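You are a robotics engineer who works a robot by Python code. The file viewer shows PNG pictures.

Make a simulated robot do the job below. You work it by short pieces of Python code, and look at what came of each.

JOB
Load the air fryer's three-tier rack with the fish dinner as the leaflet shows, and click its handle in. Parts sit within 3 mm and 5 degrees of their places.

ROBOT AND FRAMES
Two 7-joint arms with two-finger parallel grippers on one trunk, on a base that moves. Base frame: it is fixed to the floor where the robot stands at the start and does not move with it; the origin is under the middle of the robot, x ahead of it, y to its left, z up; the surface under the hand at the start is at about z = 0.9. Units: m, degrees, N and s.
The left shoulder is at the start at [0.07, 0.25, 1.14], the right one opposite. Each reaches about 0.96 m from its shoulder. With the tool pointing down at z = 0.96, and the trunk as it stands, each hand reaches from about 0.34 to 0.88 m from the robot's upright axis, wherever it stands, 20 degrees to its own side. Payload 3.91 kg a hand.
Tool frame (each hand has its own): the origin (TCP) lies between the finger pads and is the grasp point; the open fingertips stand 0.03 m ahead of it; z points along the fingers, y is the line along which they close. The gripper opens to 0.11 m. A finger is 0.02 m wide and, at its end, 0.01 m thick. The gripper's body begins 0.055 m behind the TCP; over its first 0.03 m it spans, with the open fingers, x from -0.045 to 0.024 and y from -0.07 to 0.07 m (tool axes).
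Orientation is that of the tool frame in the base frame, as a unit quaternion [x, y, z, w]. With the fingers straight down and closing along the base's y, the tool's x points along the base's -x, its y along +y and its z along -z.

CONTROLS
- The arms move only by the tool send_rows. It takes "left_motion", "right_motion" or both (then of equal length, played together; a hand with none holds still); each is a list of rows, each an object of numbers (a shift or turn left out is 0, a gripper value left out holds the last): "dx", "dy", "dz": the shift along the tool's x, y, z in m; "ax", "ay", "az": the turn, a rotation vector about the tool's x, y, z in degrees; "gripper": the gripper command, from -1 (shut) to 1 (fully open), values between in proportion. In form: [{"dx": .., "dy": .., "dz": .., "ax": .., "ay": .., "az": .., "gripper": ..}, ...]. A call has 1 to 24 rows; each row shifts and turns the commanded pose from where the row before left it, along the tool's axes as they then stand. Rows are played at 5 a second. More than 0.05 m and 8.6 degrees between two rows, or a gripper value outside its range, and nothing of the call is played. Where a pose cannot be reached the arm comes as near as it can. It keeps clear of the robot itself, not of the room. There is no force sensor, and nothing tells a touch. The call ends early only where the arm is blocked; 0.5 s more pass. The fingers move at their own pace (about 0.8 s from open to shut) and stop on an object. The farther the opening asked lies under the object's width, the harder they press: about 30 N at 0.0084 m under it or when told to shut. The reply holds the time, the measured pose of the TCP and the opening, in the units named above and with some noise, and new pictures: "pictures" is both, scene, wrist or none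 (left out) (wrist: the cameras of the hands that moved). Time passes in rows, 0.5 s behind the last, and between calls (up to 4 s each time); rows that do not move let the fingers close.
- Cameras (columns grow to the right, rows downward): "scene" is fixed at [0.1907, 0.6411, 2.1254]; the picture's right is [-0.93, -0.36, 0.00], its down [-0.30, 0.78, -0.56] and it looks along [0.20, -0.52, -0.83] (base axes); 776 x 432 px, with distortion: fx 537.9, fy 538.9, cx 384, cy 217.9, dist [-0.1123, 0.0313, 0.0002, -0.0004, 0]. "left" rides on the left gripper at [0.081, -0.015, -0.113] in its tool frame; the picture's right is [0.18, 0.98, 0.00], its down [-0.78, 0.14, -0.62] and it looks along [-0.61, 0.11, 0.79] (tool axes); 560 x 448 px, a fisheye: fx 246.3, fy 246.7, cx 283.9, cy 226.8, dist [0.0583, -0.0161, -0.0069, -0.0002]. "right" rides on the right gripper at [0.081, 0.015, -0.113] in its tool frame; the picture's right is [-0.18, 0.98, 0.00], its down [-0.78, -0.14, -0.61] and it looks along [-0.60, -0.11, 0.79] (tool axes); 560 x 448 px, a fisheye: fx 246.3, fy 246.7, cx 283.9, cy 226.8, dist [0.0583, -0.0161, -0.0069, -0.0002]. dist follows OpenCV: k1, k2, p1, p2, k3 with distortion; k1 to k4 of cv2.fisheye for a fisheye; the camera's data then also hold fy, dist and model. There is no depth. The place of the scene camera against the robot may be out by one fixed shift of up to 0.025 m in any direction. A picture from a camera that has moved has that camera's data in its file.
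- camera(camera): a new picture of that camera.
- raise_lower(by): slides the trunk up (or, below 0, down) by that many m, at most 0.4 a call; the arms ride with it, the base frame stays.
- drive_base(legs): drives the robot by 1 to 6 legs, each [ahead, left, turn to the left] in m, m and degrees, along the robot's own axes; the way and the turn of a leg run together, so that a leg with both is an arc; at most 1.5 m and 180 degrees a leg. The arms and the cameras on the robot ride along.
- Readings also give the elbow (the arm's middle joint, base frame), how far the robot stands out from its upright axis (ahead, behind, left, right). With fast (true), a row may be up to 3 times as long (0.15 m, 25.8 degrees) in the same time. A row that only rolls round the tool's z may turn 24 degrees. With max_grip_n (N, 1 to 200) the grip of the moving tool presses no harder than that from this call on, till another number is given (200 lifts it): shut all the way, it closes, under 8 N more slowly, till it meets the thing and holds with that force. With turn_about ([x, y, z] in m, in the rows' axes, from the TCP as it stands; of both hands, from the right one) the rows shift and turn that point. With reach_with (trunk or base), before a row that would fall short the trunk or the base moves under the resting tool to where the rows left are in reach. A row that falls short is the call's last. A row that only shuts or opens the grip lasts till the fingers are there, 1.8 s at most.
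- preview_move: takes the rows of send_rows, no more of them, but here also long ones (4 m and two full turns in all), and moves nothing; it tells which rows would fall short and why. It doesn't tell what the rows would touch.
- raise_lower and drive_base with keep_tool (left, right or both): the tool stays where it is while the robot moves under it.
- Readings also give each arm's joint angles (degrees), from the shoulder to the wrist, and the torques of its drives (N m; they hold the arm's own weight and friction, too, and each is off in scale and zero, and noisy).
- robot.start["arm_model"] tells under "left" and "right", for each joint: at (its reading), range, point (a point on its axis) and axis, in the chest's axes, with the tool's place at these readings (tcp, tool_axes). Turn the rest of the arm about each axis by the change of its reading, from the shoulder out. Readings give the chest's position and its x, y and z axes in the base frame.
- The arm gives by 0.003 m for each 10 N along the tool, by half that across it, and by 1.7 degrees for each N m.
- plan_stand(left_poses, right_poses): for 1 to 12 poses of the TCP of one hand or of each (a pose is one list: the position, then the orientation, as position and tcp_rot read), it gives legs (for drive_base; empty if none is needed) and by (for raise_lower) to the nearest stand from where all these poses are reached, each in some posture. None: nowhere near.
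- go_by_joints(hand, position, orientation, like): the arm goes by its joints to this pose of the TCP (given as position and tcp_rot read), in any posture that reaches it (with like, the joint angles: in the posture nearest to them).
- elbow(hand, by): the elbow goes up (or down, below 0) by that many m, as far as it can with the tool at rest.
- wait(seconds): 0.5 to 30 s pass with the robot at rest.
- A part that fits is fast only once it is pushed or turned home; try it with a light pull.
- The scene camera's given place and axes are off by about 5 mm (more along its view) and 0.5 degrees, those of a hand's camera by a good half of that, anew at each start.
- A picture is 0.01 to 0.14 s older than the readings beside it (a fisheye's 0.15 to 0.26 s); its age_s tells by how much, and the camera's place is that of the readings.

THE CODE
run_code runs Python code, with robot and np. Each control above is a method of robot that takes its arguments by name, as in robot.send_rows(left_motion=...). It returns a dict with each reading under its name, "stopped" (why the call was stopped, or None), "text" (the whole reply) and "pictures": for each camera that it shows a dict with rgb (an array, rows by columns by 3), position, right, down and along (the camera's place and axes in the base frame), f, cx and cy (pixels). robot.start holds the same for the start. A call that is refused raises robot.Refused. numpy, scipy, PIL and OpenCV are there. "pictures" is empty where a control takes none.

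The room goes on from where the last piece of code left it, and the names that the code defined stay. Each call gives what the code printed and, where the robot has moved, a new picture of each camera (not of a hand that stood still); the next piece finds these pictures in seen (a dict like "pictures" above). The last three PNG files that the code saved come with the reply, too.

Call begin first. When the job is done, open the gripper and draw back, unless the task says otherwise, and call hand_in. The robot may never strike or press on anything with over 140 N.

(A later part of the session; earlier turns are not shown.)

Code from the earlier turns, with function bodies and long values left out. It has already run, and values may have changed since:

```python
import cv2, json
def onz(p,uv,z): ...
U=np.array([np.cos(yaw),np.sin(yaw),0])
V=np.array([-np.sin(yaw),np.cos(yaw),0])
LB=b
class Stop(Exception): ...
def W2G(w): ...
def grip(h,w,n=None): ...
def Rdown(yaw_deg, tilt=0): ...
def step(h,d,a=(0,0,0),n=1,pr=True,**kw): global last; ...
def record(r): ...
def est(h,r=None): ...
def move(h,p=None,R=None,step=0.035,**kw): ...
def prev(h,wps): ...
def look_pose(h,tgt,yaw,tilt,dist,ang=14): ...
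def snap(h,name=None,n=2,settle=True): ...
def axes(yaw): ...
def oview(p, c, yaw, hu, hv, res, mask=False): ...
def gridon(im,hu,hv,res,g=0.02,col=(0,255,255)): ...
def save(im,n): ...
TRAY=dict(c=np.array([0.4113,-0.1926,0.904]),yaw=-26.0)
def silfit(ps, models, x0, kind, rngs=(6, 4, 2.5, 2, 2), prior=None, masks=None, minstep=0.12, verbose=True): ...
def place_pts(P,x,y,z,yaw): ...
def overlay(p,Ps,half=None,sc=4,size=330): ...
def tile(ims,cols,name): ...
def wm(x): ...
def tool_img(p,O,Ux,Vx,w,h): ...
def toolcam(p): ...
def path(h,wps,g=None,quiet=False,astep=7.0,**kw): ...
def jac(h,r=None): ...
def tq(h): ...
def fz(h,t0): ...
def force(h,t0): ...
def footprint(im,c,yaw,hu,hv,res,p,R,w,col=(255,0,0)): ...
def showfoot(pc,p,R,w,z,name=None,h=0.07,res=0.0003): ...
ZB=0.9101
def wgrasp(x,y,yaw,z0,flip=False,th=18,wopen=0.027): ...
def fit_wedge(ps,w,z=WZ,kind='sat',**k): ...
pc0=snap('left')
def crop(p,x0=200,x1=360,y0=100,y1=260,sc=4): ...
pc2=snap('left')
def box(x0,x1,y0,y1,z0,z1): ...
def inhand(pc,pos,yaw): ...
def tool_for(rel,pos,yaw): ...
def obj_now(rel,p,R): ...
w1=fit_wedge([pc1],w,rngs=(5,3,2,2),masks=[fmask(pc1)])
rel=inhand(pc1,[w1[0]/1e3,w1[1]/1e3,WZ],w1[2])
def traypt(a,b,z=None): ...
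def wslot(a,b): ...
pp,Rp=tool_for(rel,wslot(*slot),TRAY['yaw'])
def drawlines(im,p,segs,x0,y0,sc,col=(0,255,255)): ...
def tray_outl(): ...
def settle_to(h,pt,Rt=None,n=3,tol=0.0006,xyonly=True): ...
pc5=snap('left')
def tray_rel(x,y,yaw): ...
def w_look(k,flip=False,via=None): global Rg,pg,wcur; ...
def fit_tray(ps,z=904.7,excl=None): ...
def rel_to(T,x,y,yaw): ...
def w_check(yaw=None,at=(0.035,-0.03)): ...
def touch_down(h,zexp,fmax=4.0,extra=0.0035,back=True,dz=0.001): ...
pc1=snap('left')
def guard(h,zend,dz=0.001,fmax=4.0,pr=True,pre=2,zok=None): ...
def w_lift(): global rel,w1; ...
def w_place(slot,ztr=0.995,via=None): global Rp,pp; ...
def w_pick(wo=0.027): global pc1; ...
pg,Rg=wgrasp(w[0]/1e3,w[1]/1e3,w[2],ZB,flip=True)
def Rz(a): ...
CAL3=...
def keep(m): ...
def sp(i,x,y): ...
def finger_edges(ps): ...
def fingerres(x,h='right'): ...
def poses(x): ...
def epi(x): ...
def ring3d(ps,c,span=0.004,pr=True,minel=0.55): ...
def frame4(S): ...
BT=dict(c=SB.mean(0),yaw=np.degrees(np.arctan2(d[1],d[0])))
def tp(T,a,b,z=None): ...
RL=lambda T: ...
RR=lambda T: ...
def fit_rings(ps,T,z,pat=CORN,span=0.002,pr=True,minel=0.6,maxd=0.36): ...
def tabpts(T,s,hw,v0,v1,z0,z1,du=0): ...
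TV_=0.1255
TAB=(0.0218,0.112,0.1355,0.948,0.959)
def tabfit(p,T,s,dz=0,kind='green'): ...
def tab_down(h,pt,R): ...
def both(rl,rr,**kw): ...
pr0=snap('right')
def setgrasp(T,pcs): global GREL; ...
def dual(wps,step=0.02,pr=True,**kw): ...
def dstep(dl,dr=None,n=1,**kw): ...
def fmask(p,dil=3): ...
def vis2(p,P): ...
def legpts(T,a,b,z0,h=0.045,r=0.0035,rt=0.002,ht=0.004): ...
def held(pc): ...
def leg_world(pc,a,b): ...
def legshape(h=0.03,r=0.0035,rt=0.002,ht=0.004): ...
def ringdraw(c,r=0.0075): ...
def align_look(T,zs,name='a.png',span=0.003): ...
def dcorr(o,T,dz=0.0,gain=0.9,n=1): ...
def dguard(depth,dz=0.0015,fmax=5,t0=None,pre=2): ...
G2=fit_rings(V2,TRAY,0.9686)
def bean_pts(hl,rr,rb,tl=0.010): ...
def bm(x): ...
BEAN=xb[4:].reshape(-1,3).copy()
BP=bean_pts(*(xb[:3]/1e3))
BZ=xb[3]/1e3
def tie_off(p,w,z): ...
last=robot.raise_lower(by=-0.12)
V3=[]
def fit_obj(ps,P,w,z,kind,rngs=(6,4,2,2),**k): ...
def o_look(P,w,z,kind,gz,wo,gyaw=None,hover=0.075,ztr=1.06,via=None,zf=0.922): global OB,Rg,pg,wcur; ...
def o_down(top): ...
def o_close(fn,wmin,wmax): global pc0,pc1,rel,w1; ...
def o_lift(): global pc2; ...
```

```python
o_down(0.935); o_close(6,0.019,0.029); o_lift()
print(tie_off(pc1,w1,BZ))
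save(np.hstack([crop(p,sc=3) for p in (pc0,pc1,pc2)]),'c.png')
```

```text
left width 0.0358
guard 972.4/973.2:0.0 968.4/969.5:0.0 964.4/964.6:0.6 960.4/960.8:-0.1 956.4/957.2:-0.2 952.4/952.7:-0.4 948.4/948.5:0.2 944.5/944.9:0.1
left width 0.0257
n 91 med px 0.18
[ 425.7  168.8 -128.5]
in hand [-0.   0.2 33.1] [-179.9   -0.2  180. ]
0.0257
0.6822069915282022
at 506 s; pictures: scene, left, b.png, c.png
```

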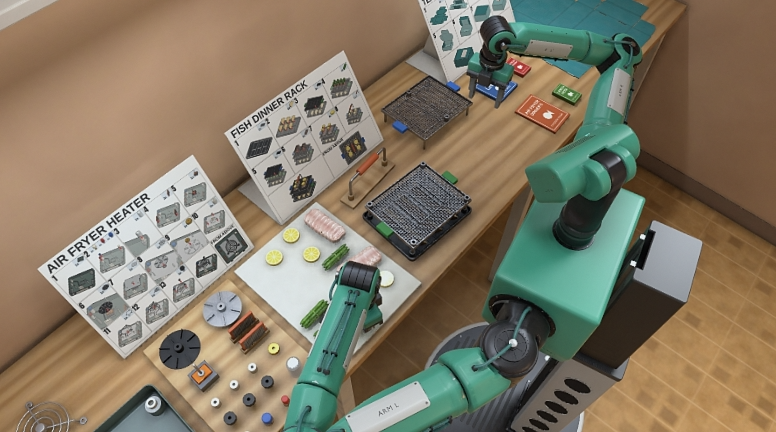

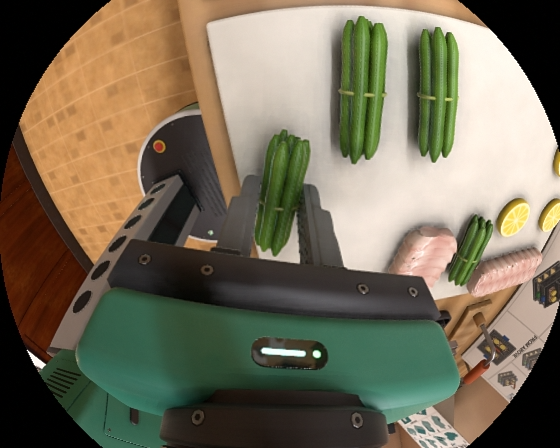

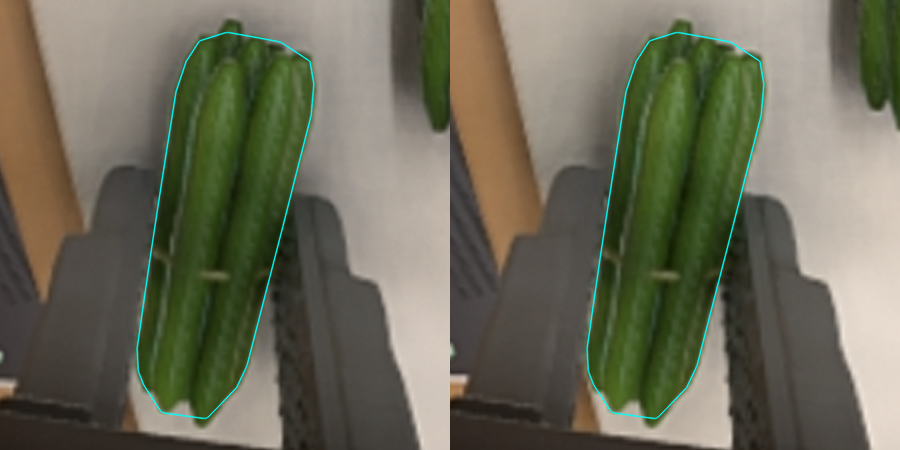

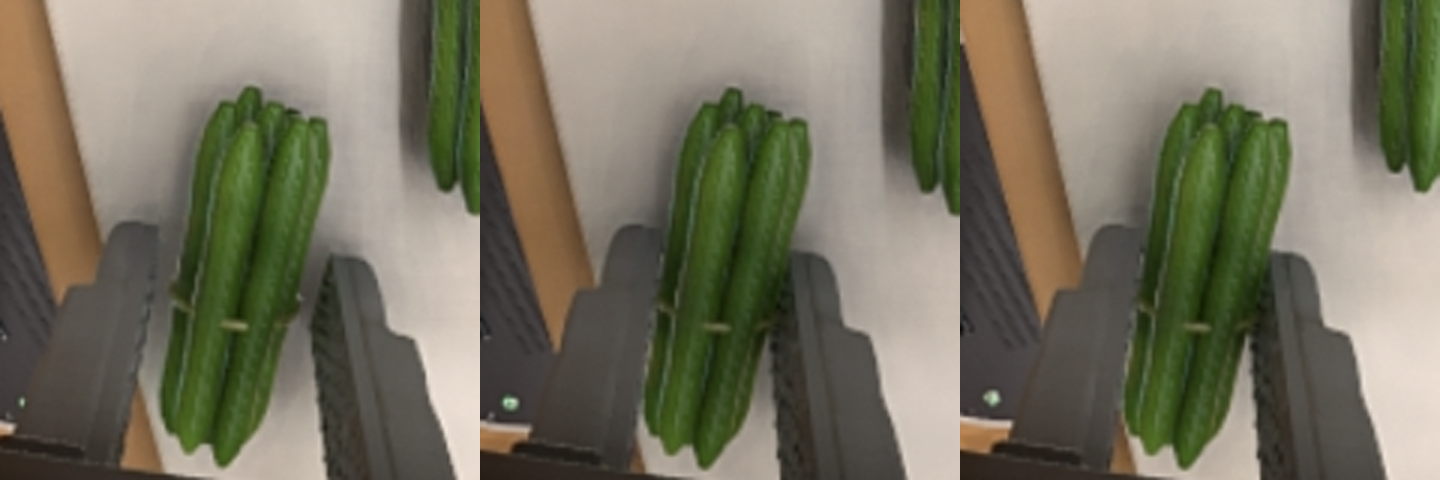

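```python
def o_carry(T,a,b,zbase,yawoff=0,ztr=1.05,via=None,hov=0.02,wmin=0.015):
    global pp,Rp
    pp,Rp=tool_for(rel,tp(T,a,b,zbase),T['yaw']+yawoff)
    p0,R0=est('left')
    wps=[([p0[0],p0[1],ztr],R0)]+(via or [])+[([pp[0],pp[1],ztr],Rp),(pp,Rp)]
    if 'every row' not in prev('left',wps)['text']: raise Stop()
    path('left',[([p0[0],p0[1],ztr],None,0.015)]+[(a_,b_,0.025) for a_,b_ in (via or [])]+[([pp[0],pp[1],ztr],Rp,0.025),(pp+[0,0,hov],Rp,0.012)])
    if last['left_gripper_width']<wmin: print('lost'); raise Stop()
def o_set(wopen,up=0.05,fmax=1.0,tol=0.003):
    global pc5
    move('left',pp+[0,0,0.006],Rp,step=0.006,quiet=True)
    settle_to('left',pp,Rp)
    f=guard('left',pp[2]-tol,fmax=fmax,zok=pp[2]+0.0012)
    pc5=snap('left'); print('at release',np.round((pc5['tcp']-pp)*1e3,1),round(f,1))
    if pc5['tcp'][2]-pp[2]>tol: raise Stop()
    grip('left',wopen)
    step('left',[0,0,up],n=max(1,int(up/0.01)),pr=False)
ZG=0.954+(BZ-ZB)
GS=dict(c=np.array([0.4111,-0.1939,0.9686]),yaw=-25.78)
o_carry(GS,0,-0.069,ZG,via=[([0.45,-0.02,1.05],Rdown(-80))])
pc=snap('left'); T=fit_rings([pc],GS,0.9686,minel=0.5)
po,Ro=obj_now(rel,pc['tcp'],pc['rot']); save(overlay(pc,[Ro.apply(BP)+po],size=500),'a.png')
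```

```text
every row is in reach
left pos [ 0.3837 -0.256   1.0091] err [2.9 0.1 0.7] rot [ 0.  -0.2 -0.1] w 0.0257 J [105.6, -7.7, -99.4, 93.8, 104.4, -77.7, 82.5]
[ 412.28 -192.72  -25.66] {(0, 2): (-0.0, -0.1), (0, 3): (0.2, 0.5)}
at 513 s; pictures: scene, left, a.png
```

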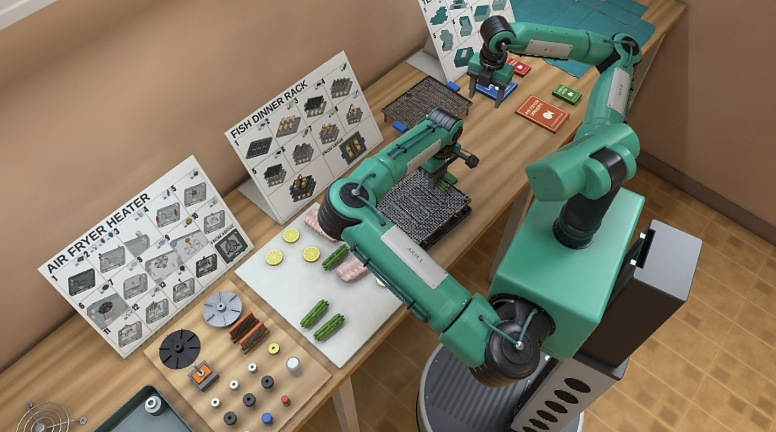

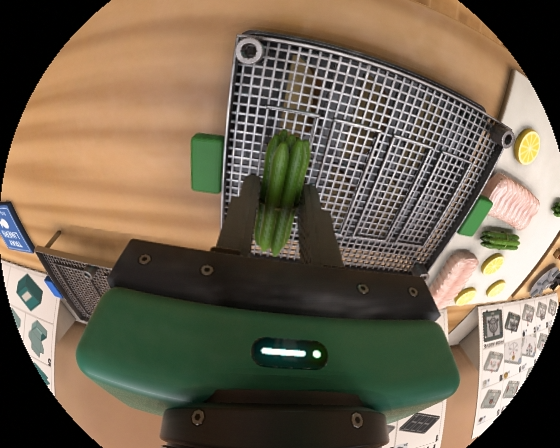

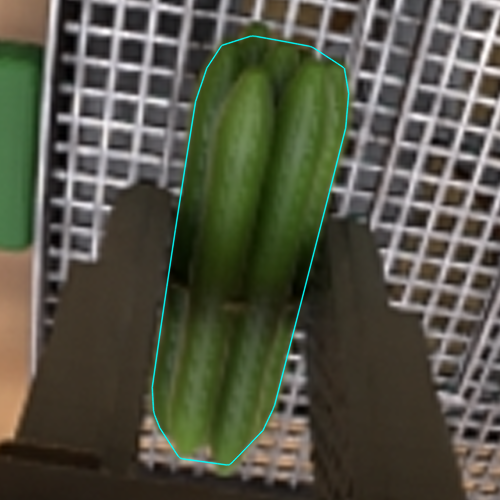

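```python
GS['c']=np.array([0.4115,-0.1934,0.9686])
pp,Rp=tool_for(rel,tp(GS,0,-0.069,ZG),GS['yaw'])
o_set(0.033)
BD=[-0.069]
def b_check(at=(0.03,0)):
    move('left',tp(GS,at[0],at[1],1.085),Rdown(GS['yaw']),g=1,quiet=True)
    pc=snap('left'); T=fit_rings([pc],GS,0.9686); Ps=[]
    for b in BD:
        t=tp(T,0,b); w=fit_obj([pc],BP,[t[0]*1e3,t[1]*1e3,T['yaw']],ZG,'green',rngs=(4,3,2,2),verbose=False)
        print(b,'error u,v,yaw',np.round(rel_to(T,w[0]/1e3,w[1]/1e3,w[2])-[0,b*1e3,0],1),'tie',np.round(tie_off(pc,w,ZG),1))
    save(gridon(oview(pc,tp(T,0,0,0.956),T['yaw'],0.10,0.13,0.0003),0.10,0.13,0.0003),'c.png')
    return pc,T
pc,T=b_check()
pc=o_look(BP,BEAN[2],BZ,'green',0.9445,0.036,via=[([0.46,0.0,1.08],Rdown(-80))])
```

```text
guard 993.7/993.1:0.0 992.7/992.2:0.0 991.7/990.6:-0.2 990.7/989.6:-0.3 989.7/989.7:-0.2 988.7/988.9:0.0 987.7/987.3:-0.2 986.7/986.7:0.2 985.7/986.3:2.7
at release [-0.7  0.7 -1.3] 2.7
left width 0.0323
[ 411.23 -192.81  -25.79] {(0, 2): (0.0, 0.0), (0, 3): (-0.0, -0.0)}
-0.069 error u,v,yaw [-1.1 -0.6  0.4] tie 0.6
left pos [0.5001 0.2043 1.0181] err [-0.2  1.1 -1.4] rot [-0.1  0.1 -0.1] w 0.1101 J [99.7, 64.2, -94.2, 125.4, 96.1, -91.1, -44.1]
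n 115 med px 0.18
[ 500.3  204.8 -115.5] [ 500.3  203.2 -114.9]
at 529 s; pictures: scene, left, c.png, a.png
```

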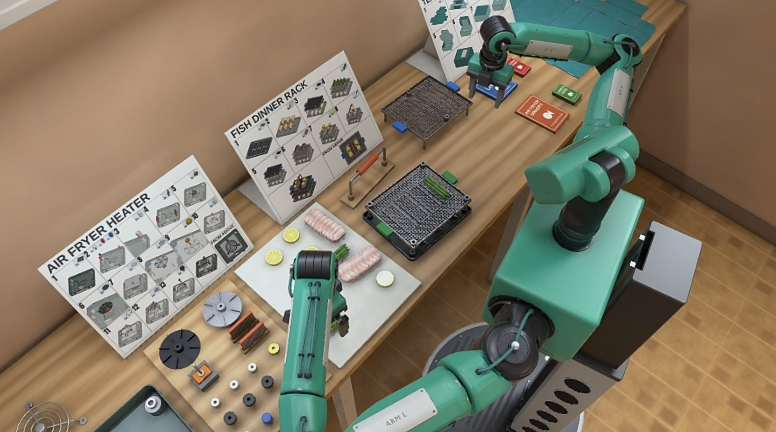

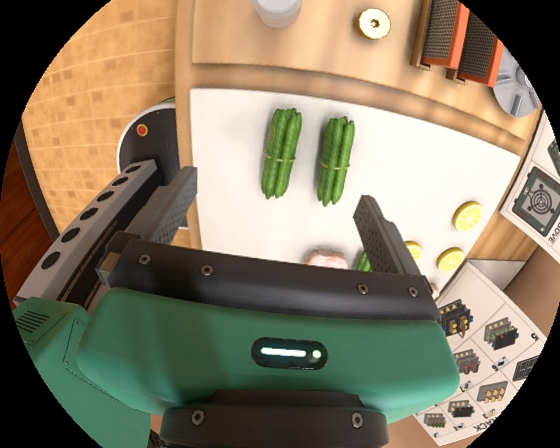

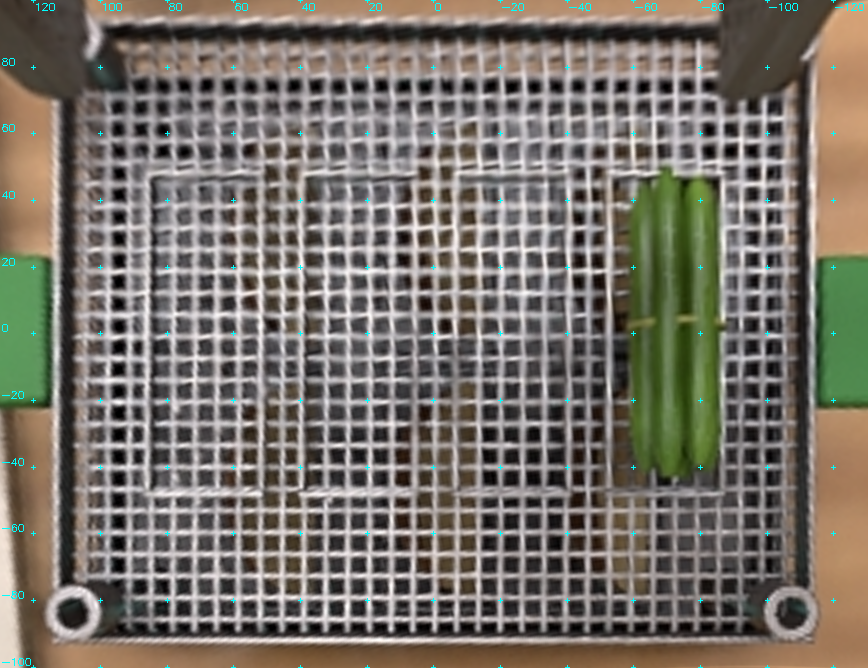

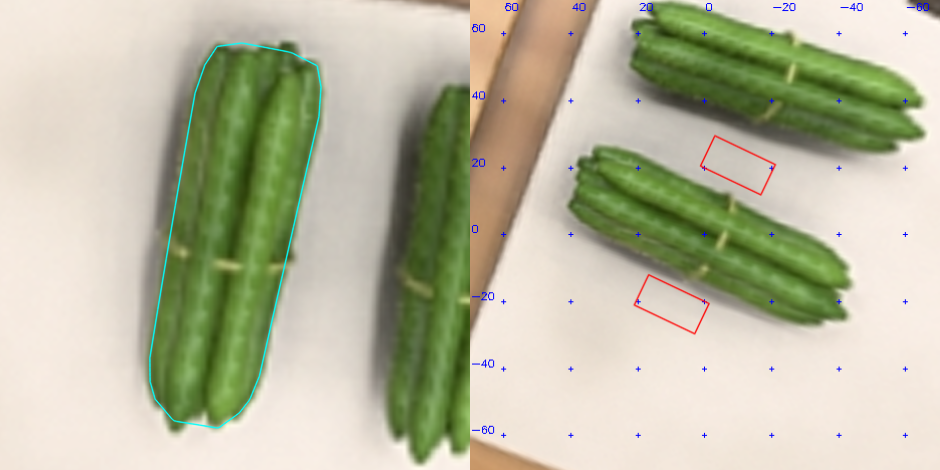

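```python
ZG=0.9543
GS['c']=np.array([0.4115,-0.1931,0.9686])
def b_do(b):
    o_down(0.935); o_close(6,0.022,0.029); o_lift()
    o_carry(GS,0,b,ZG,via=[([0.47,-0.02,1.05],Rdown(-70))])
    o_set(0.032); BD.append(b); return b_check(at=(0.0,0))
pc,T=b_do(-0.023)
pc=o_look(BP,BEAN[1],BZ,'green',0.9445,0.036,via=[([0.48,0.0,1.08],Rdown(-70))])
```

```text
left width 0.0357
guard 973.6/973.5:0.0 969.6/969.2:0.0 965.6/964.8:0.2 961.6/960.6:0.6 957.6/956.9:0.5 953.6/952.8:0.1 949.6/949.2:0.2 945.6/944.5:0.5 944.5/944.2:0.8
left width 0.0256
n 89 med px 0.25
[ 500.7  204.7 -115.9]
in hand [ 0.   0.1 32.8] [ 1.799e+02 -1.000e-01 -1.796e+02]
0.0256
every row is in reach
left pos [ 0.4038 -0.2154  1.0054] err [ 2.4 -1.5 -1.8] rot [0.3 0.2 0.1] w 0.0256 J [102.5, -1.0, -97.7, 98.6, 101.2, -80.6, 82.3]
guard 993.5/992.7:0.0 992.5/991.7:0.0 991.5/991.1:0.1 990.5/990.0:-0.3 989.5/990.1:-0.6 988.5/988.0:0.1 987.5/987.6:0.8 986.5/986.8:2.3
at release [0.6 0.3 0.7] 2.3
left width 0.0315
[ 410.95 -192.95  -25.72] {(0, 2): (-0.0, -0.1), (0, 3): (0.0, 0.1)}
-0.069 error u,v,yaw [-1.2 -0.9  0.5] tie 0.9
-0.023 error u,v,yaw [-0.1 -0.3 -0.4] tie 0.7
left pos [0.5472 0.1858 1.0197] err [0.1 0.5 0.2] rot [-0.2 -0.1  0.2] w 0.1100 J [95.4, 58.8, -90.6, 117.4, 94.2, -91.9, -39.5]
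n 114 med px 0.13
[ 548.1  186.4 -108. ] [ 547.1  185.3 -108. ]
at 565 s; pictures: scene, left, b.png, c.png, a.png
```

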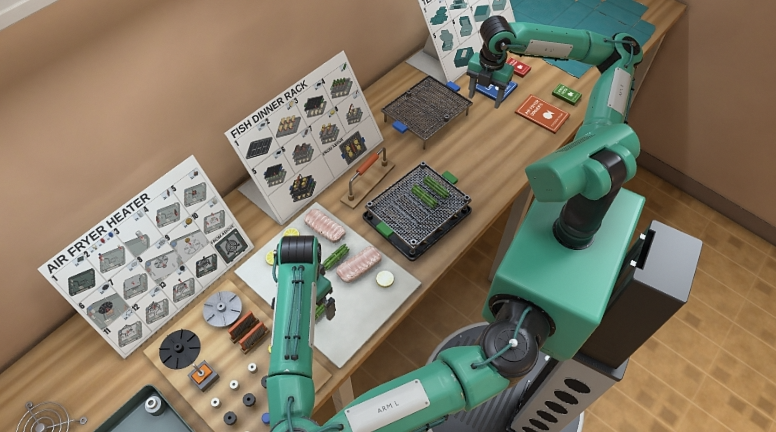

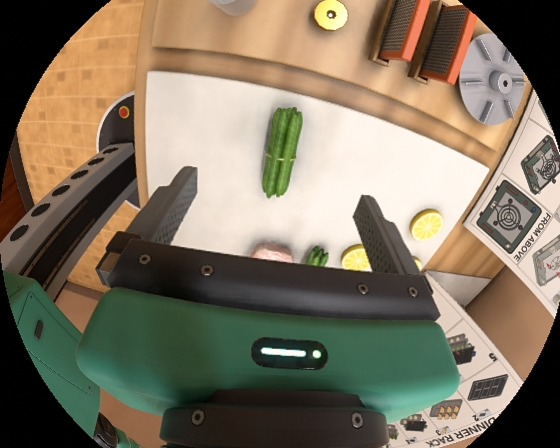

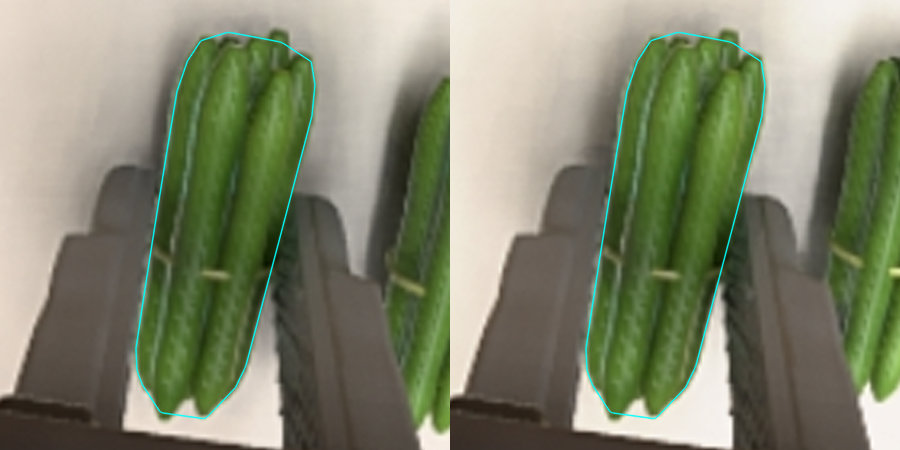

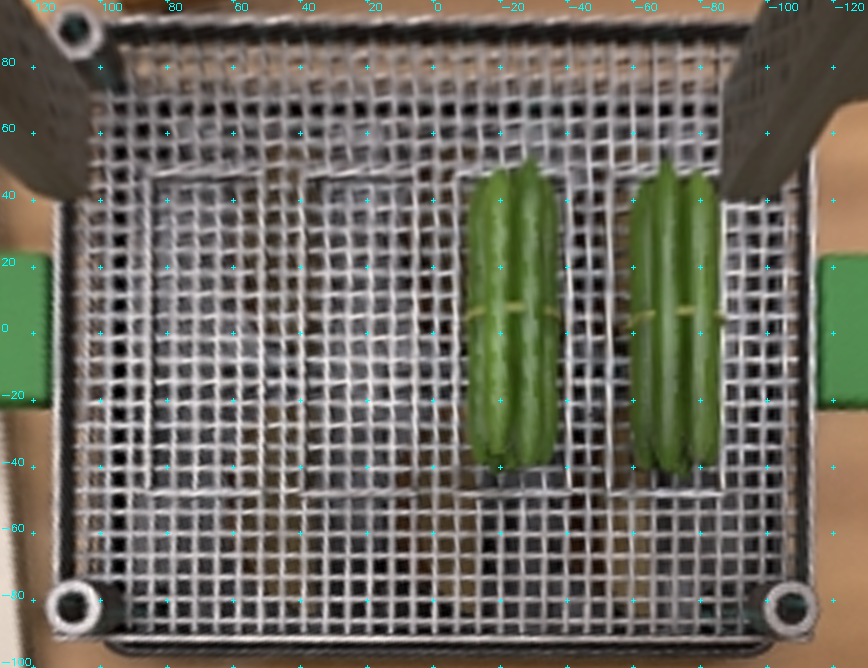

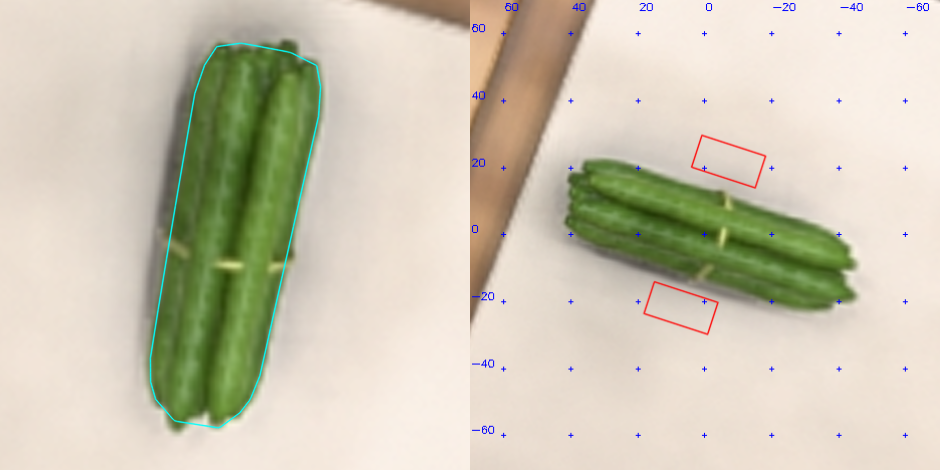

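```python
pc,T=b_do(0.023)
pc=o_look(BP,BEAN[0],BZ,'green',0.9445,0.034,via=[([0.48,-0.08,1.08],Rdown(-70))])
```

```text
left width 0.0354
guard 973.1/972.8:0.0 969.1/969.0:0.0 965.1/964.5:0.9 961.1/961.6:1.5 957.1/957.7:0.7 953.1/952.9:1.1 949.1/949.3:1.0 945.1/945.1:0.3 944.5/944.3:1.4
left width 0.0256
n 85 med px 0.27
[ 546.9  183.8 -108.2]
in hand [-2.4  0.3 33.8] [-1.797e+02 -1.000e-01  1.800e+02]
0.0255
every row is in reach
left pos [ 0.42   -0.1727  1.0071] err [ 0.7 -1.3 -1. ] rot [-0.1 -0.2  0.3] w 0.0255 J [99.5, 5.9, -95.4, 103.9, 97.7, -83.1, 81.2]
guard 994.1/993.4:0.0 993.1/992.2:0.0 992.1/991.7:-1.0 991.1/990.1:-0.2 990.1/989.5:-0.6 989.1/988.3:-0.0 988.1/987.5:-0.3 987.1/987.4:2.2
at release [-0.3 -0.1 -0.9] 2.2
left width 0.0314
[ 411.07 -192.69  -25.73] {(0, 2): (-0.1, -0.2), (0, 3): (0.1, 0.2)}
-0.069 error u,v,yaw [-1.2 -0.7  0.6] tie 1.0
-0.023 error u,v,yaw [-0.  -0.2 -0.6] tie 0.9
0.023 error u,v,yaw [-0.  -0.8  0.7] tie 0.4
left pos [0.5627 0.0211 1.0206] err [0.  0.4 1.1] rot [-0.  -0.2  0. ] w 0.1094 J [94.0, 34.7, -88.5, 106.0, 93.9, -92.6, -30.6]
n 115 med px 0.18
[ 563.3   20.6 -111.7] [ 562.7   20.8 -111.8]
at 603 s; pictures: scene, left, b.png, c.png, a.png
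```

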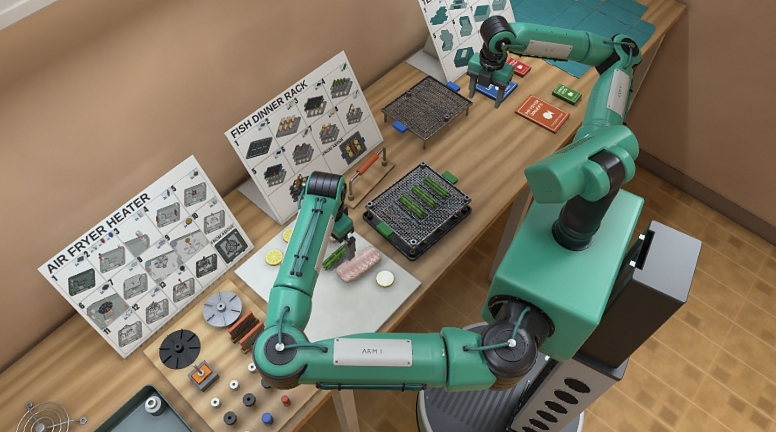

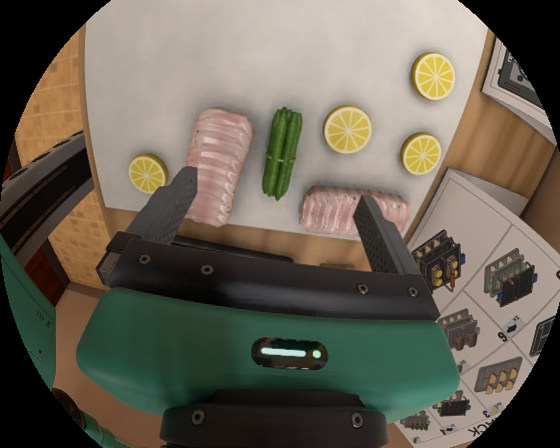

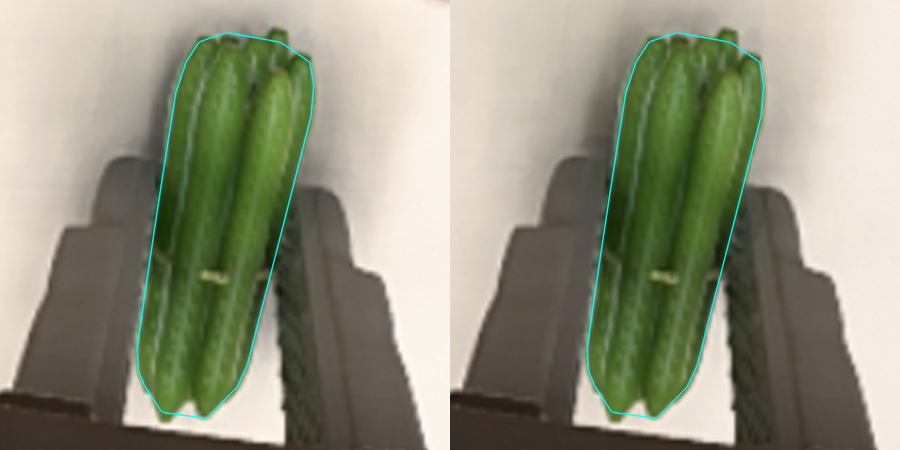

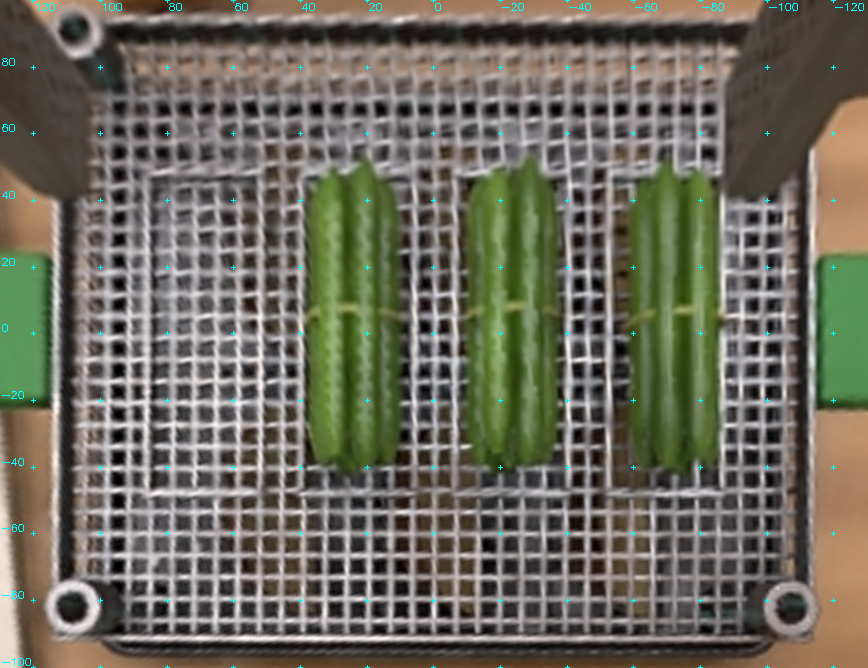

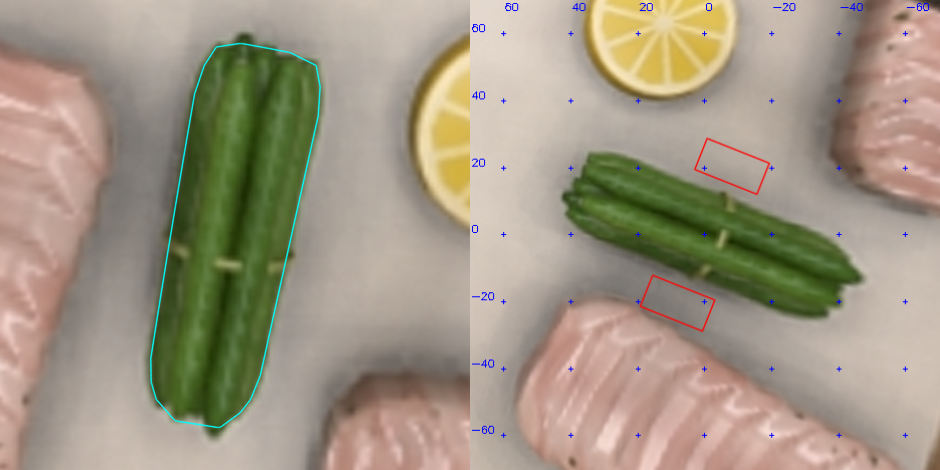

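```python
OB['wo']=0.032; pg=pg+axes(wcur[2])[0]*0.003
pc,T=b_do(0.069)
```

```text
left width 0.0321
guard 973.2/972.8:0.0 969.2/968.5:0.0 965.2/964.9:0.2 961.2/960.9:0.8 957.2/956.8:-0.1 953.2/952.5:-0.1 949.2/948.3:0.2 945.2/944.7:0.6 944.5/944.7:0.6
left width 0.0257
n 97 med px 0.32
[ 563.2   20.4 -111.9]
in hand [ 2.2  0.3 32.7] [-1.795e+02  1.000e-01 -1.799e+02]
0.0255
every row is in reach
left pos [ 0.443 -0.131  1.008] err [-0.5  1.   1. ] rot [-0.3 -0.1 -0.4] w 0.0255 J [97.6, 13.0, -93.5, 107.3, 96.4, -85.3, 77.7]
guard 990.6/991.4:0.0 989.6/990.1:0.0 988.6/988.6:0.1 987.6/987.7:-0.3 986.6/987.2:0.8 985.6/987.2:3.1
at release [-0.   0.1  0.3] 3.1
left width 0.0325
[ 411.16 -192.46  -25.85] {(0, 2): (0.0, 0.0), (0, 3): (-0.0, -0.0)}
-0.069 error u,v,yaw [-0.9 -0.8  0.4] tie 0.6
-0.023 error u,v,yaw [ 0.  -0.3 -0.7] tie 1.0
0.023 error u,v,yaw [-0.2 -0.8  0.5] tie 0.6
0.069 error u,v,yaw [ 0.1 -0.7  0.2] tie 0.7
at 631 s; pictures: scene, left, b.png, c.png
```

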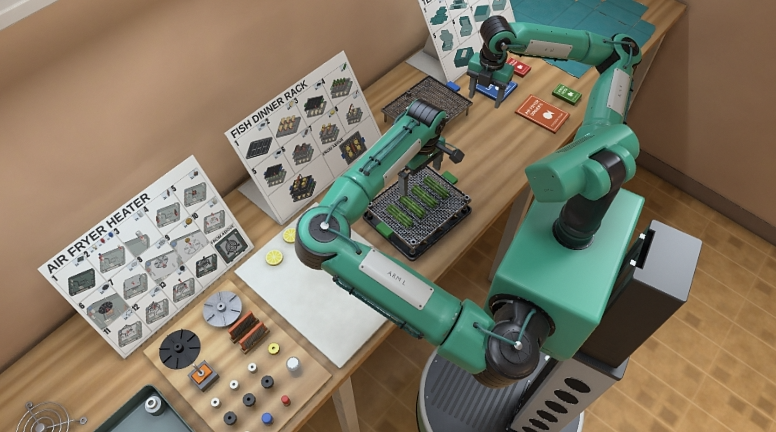

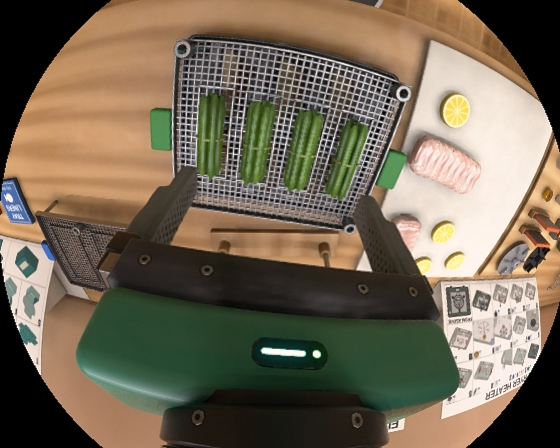

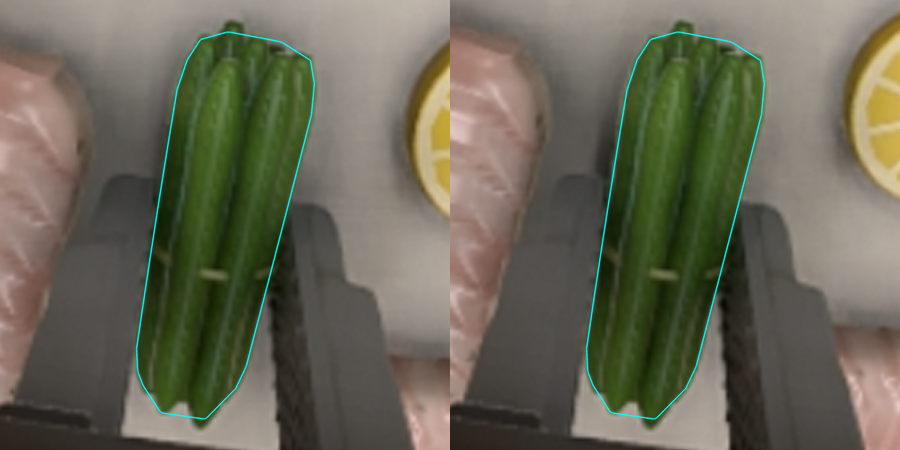

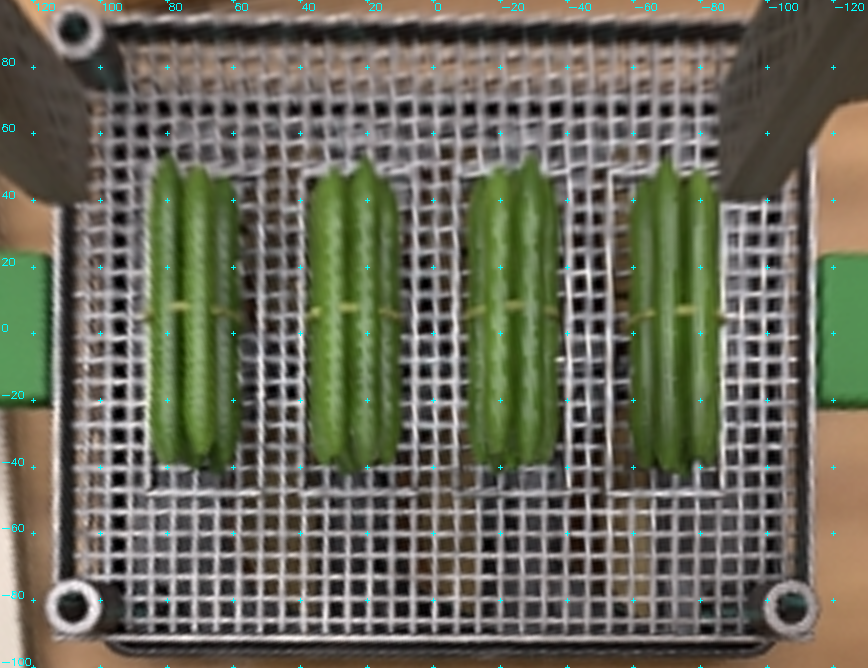

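```python
move('left',[0.48,0.10,1.13],Rdown(-30))
last=robot.drive_base(legs=[[0,0,-30]]); print(last['robot x, y, heading'],last['stopped'])
HIST={'left':[],'right':[]}; record(last); print(last['left_position'],last['right_position'],last['left_elbow'],last['chest position'])
def uv_(P): return np.round([P@U,P@V,P[2]],3)
print('mailer leaflet corner',uv_(onz(CAL3[13],[107,162],0.902)),uv_(onz(pr0,[38,197],0.902)))
print('fish leaflet corner',uv_(LB),'tabs',uv_(tp(BT,0,0.126)),uv_(tp(BT,0,-0.126)))
q=robot.camera(camera='scene')['pictures']['scene']; q['position']=q['position']+[0.005,-0.021,0]
im=oview(q,[0.5,-0.55,0.902],-21.5,0.2,0.25,0.0005); save(gridon(im,0.2,0.25,0.0005,0.05),'a.png'); print(uv_(np.array([0.5,-0.55,0.9])))
prev('left',[([0.48,-0.3,1.12],Rdown(-80)),(tp(BT,0,0.126,1.08),RL(BT)),(tp(BT,0,0.126,0.968),RL(BT)),(tp(BT,0,0.126,1.07),RL(BT)),(tp(BT,-0.22,0.126,1.07),RL(BT)),(tp(GS,0,0.126,1.07),RL(GS)),(tp(GS,0,0.126,1.02),RL(GS))])
prev('right',[(tp(BT,-0.1,-0.126,1.12),RR(BT)),(tp(BT,0,-0.126,1.08),RR(BT)),(tp(BT,0,-0.126,0.968),RR(BT)),(tp(BT,0,-0.126,1.07),RR(BT)),(tp(BT,-0.22,-0.126,1.07),RR(BT)),(tp(GS,0,-0.126,1.07),RR(GS)),(tp(GS,0,-0.126,1.02),RR(GS))]);
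```

```text
left pos [0.4805 0.0986 1.1291] err [ 0.5 -1.4 -0.9] rot [ 0.1 -0.1 -0.4] w 0.1101 J [105.0, 46.8, -82.7, 120.7, 108.1, -100.2, 55.6]
[0.0017, -0.0016, -39.9] None
[0.4667, -0.1554, 1.1301] [0.0392, -0.5802, 1.1313] [0.6069, 0.1828, 1.2506] [0.0032, -0.0031, 1.1727]
mailer leaflet corner [ 0.718 -0.499  0.902] [ 0.715 -0.502  0.902]
fish leaflet corner [ 0.703 -0.162  0.903] tabs [ 0.678 -0.208  0.964] [ 0.669 -0.46   0.964]
[ 0.667 -0.328  0.9  ]
every row is in reach
every row is in reach
at 636 s; pictures: scene, right, left, a.png
```

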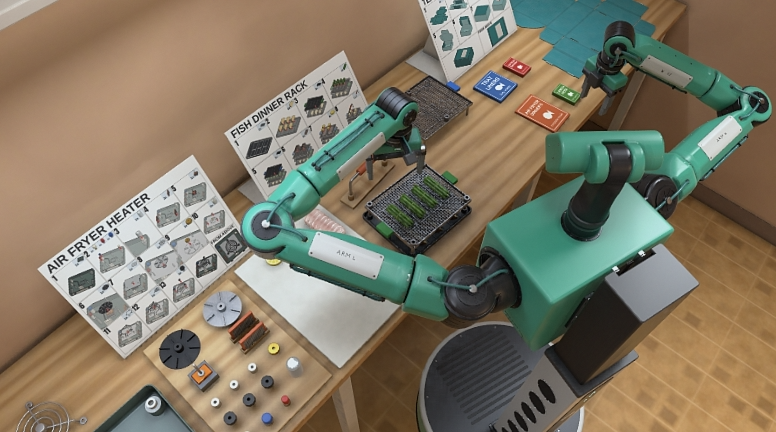

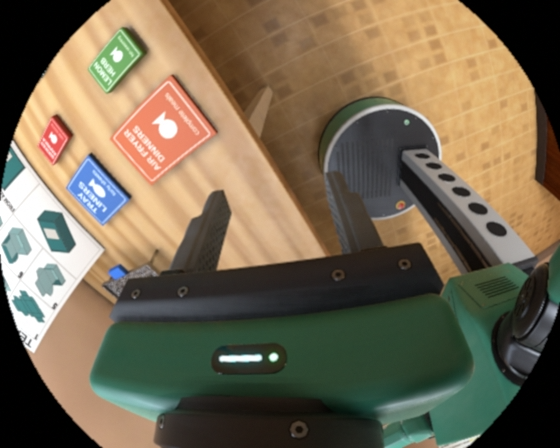

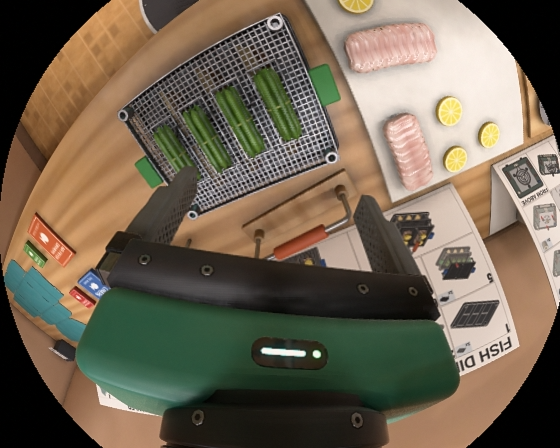

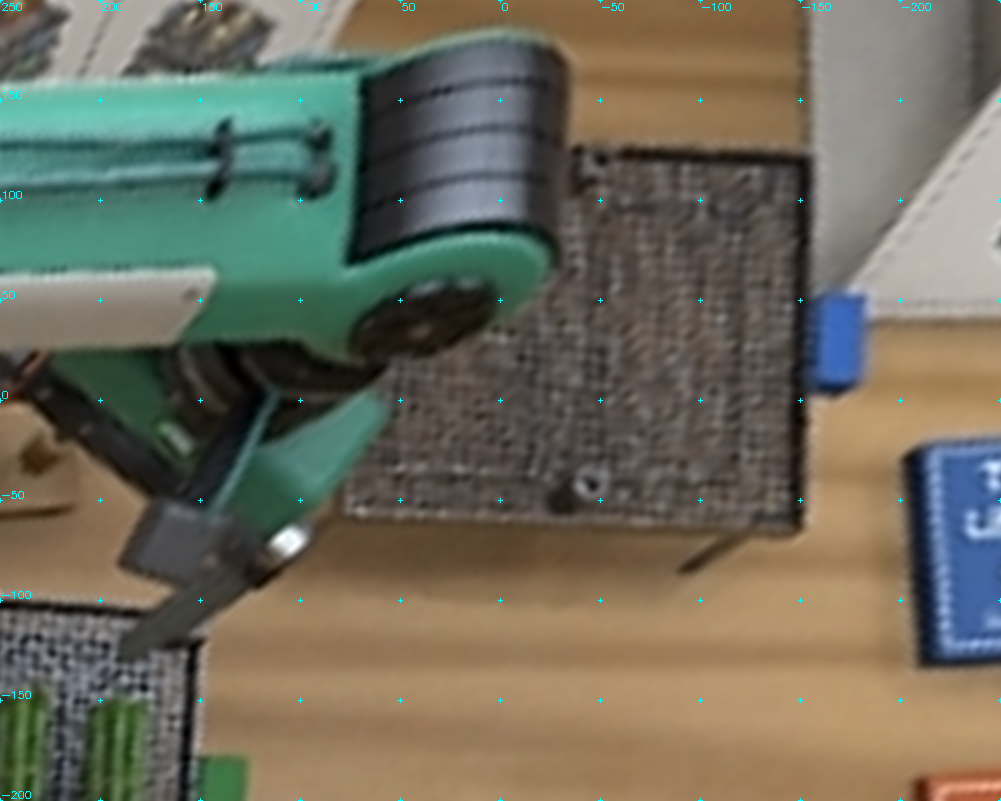

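```python
pc=snap('left'); GS=fit_rings([pc],GS,0.9686,span=0.004)
path('right',[([0.25,-0.60,1.12],RR(BT)),(tp(BT,0,-TV_,1.08),RR(BT))],g=1)
pr_hi=snap('right')
path('left',[([0.48,-0.3,1.12],Rdown(-80)),(tp(BT,0,TV_,1.08),RL(BT))],g=1)
pl_hi=snap('left')
print(fit_rings([pr_hi,pl_hi],BT,0.9644,pat=[(0.078,0),(-0.078,0)],span=0.004))
move('left',tp(BT,0,TV_,1.005),RL(BT),step=0.015,g=W2G(0.064))
move('right',tp(BT,0,-TV_,1.005),RR(BT),step=0.015,g=W2G(0.064))
pl=snap('left'); pr=snap('right')
dl,dr=tabfit(pl,BT,1,kind='blue'),tabfit(pr,BT,-1,kind='blue'); print(dl,dr)
tile([overlay(pl,[tabpts(BT,1,*TAB)+dl]+[legpts(BT,a,1,0.9,0.03)+dl for a in (1,-1)],half=130,size=600),overlay(pr,[tabpts(BT,-1,*TAB)+dr]+[legpts(BT,a,-1,0.9,0.03)+dr for a in (1,-1)],half=130,size=600),cv2.resize(showfoot(pl,tp(BT,0,TV_,0.968)+dl,RL(BT),0.064,0.957),(600,600)),cv2.resize(showfoot(pr,tp(BT,0,-TV_,0.968)+dr,RR(BT),0.064,0.957),(600,600))],2,'a.png')
```

```text
[ 411.93 -192.29  -25.88] {(0, 0): (0.1, -0.1), (0, 2): (-0.1, -0.4), (0, 3): (-0.0, 0.3)}
right pos [ 0.4534 -0.6719  1.0804] err [-0.2  0.8  0.4] rot [ 0.   0.2 -0.2] w 0.1098 J [106.9, 21.2, -111.3, 51.3, -68.5, 88.4, 101.1]
left pos [ 0.5534 -0.4451  1.0815] err [-1.1 -2.2  1.5] rot [ 0.2 -0.   0.3] w 0.1101 J [97.3, 8.9, -86.2, 61.1, 93.8, -97.7, -21.0]
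[ 504.58 -556.95  -23.6 ] {(0, 0): (-0.1, 0.2), (0, 1): (-0.4, 0.3), (1, 0): (0.5, -0.4), (1, 1): (0.1, -0.2)}
{'c': array([ 0.50458291, -0.5569514 ,  0.9644    ]), 'yaw': np.float64(-23.602079000754852)}
left pos [ 0.5536 -0.4421  1.0046] err [-0.9  0.7 -0.4] rot [ 0.  -0.  -0.2] w 0.0829 J [90.9, 10.2, -88.2, 63.9, 89.8, -92.0, -20.4]
right pos [ 0.4558 -0.6704  1.0053] err [2.2 2.3 0.3] rot [-0.  0.  0.] w 0.0636 J [101.3, 22.1, -112.2, 54.3, -70.9, 81.7, 102.6]
[-0.0002001  -0.00011021  0.        ] [ 0.00039832 -0.00044257  0.        ]
at 650 s; pictures: scene, right, left, a.png
```

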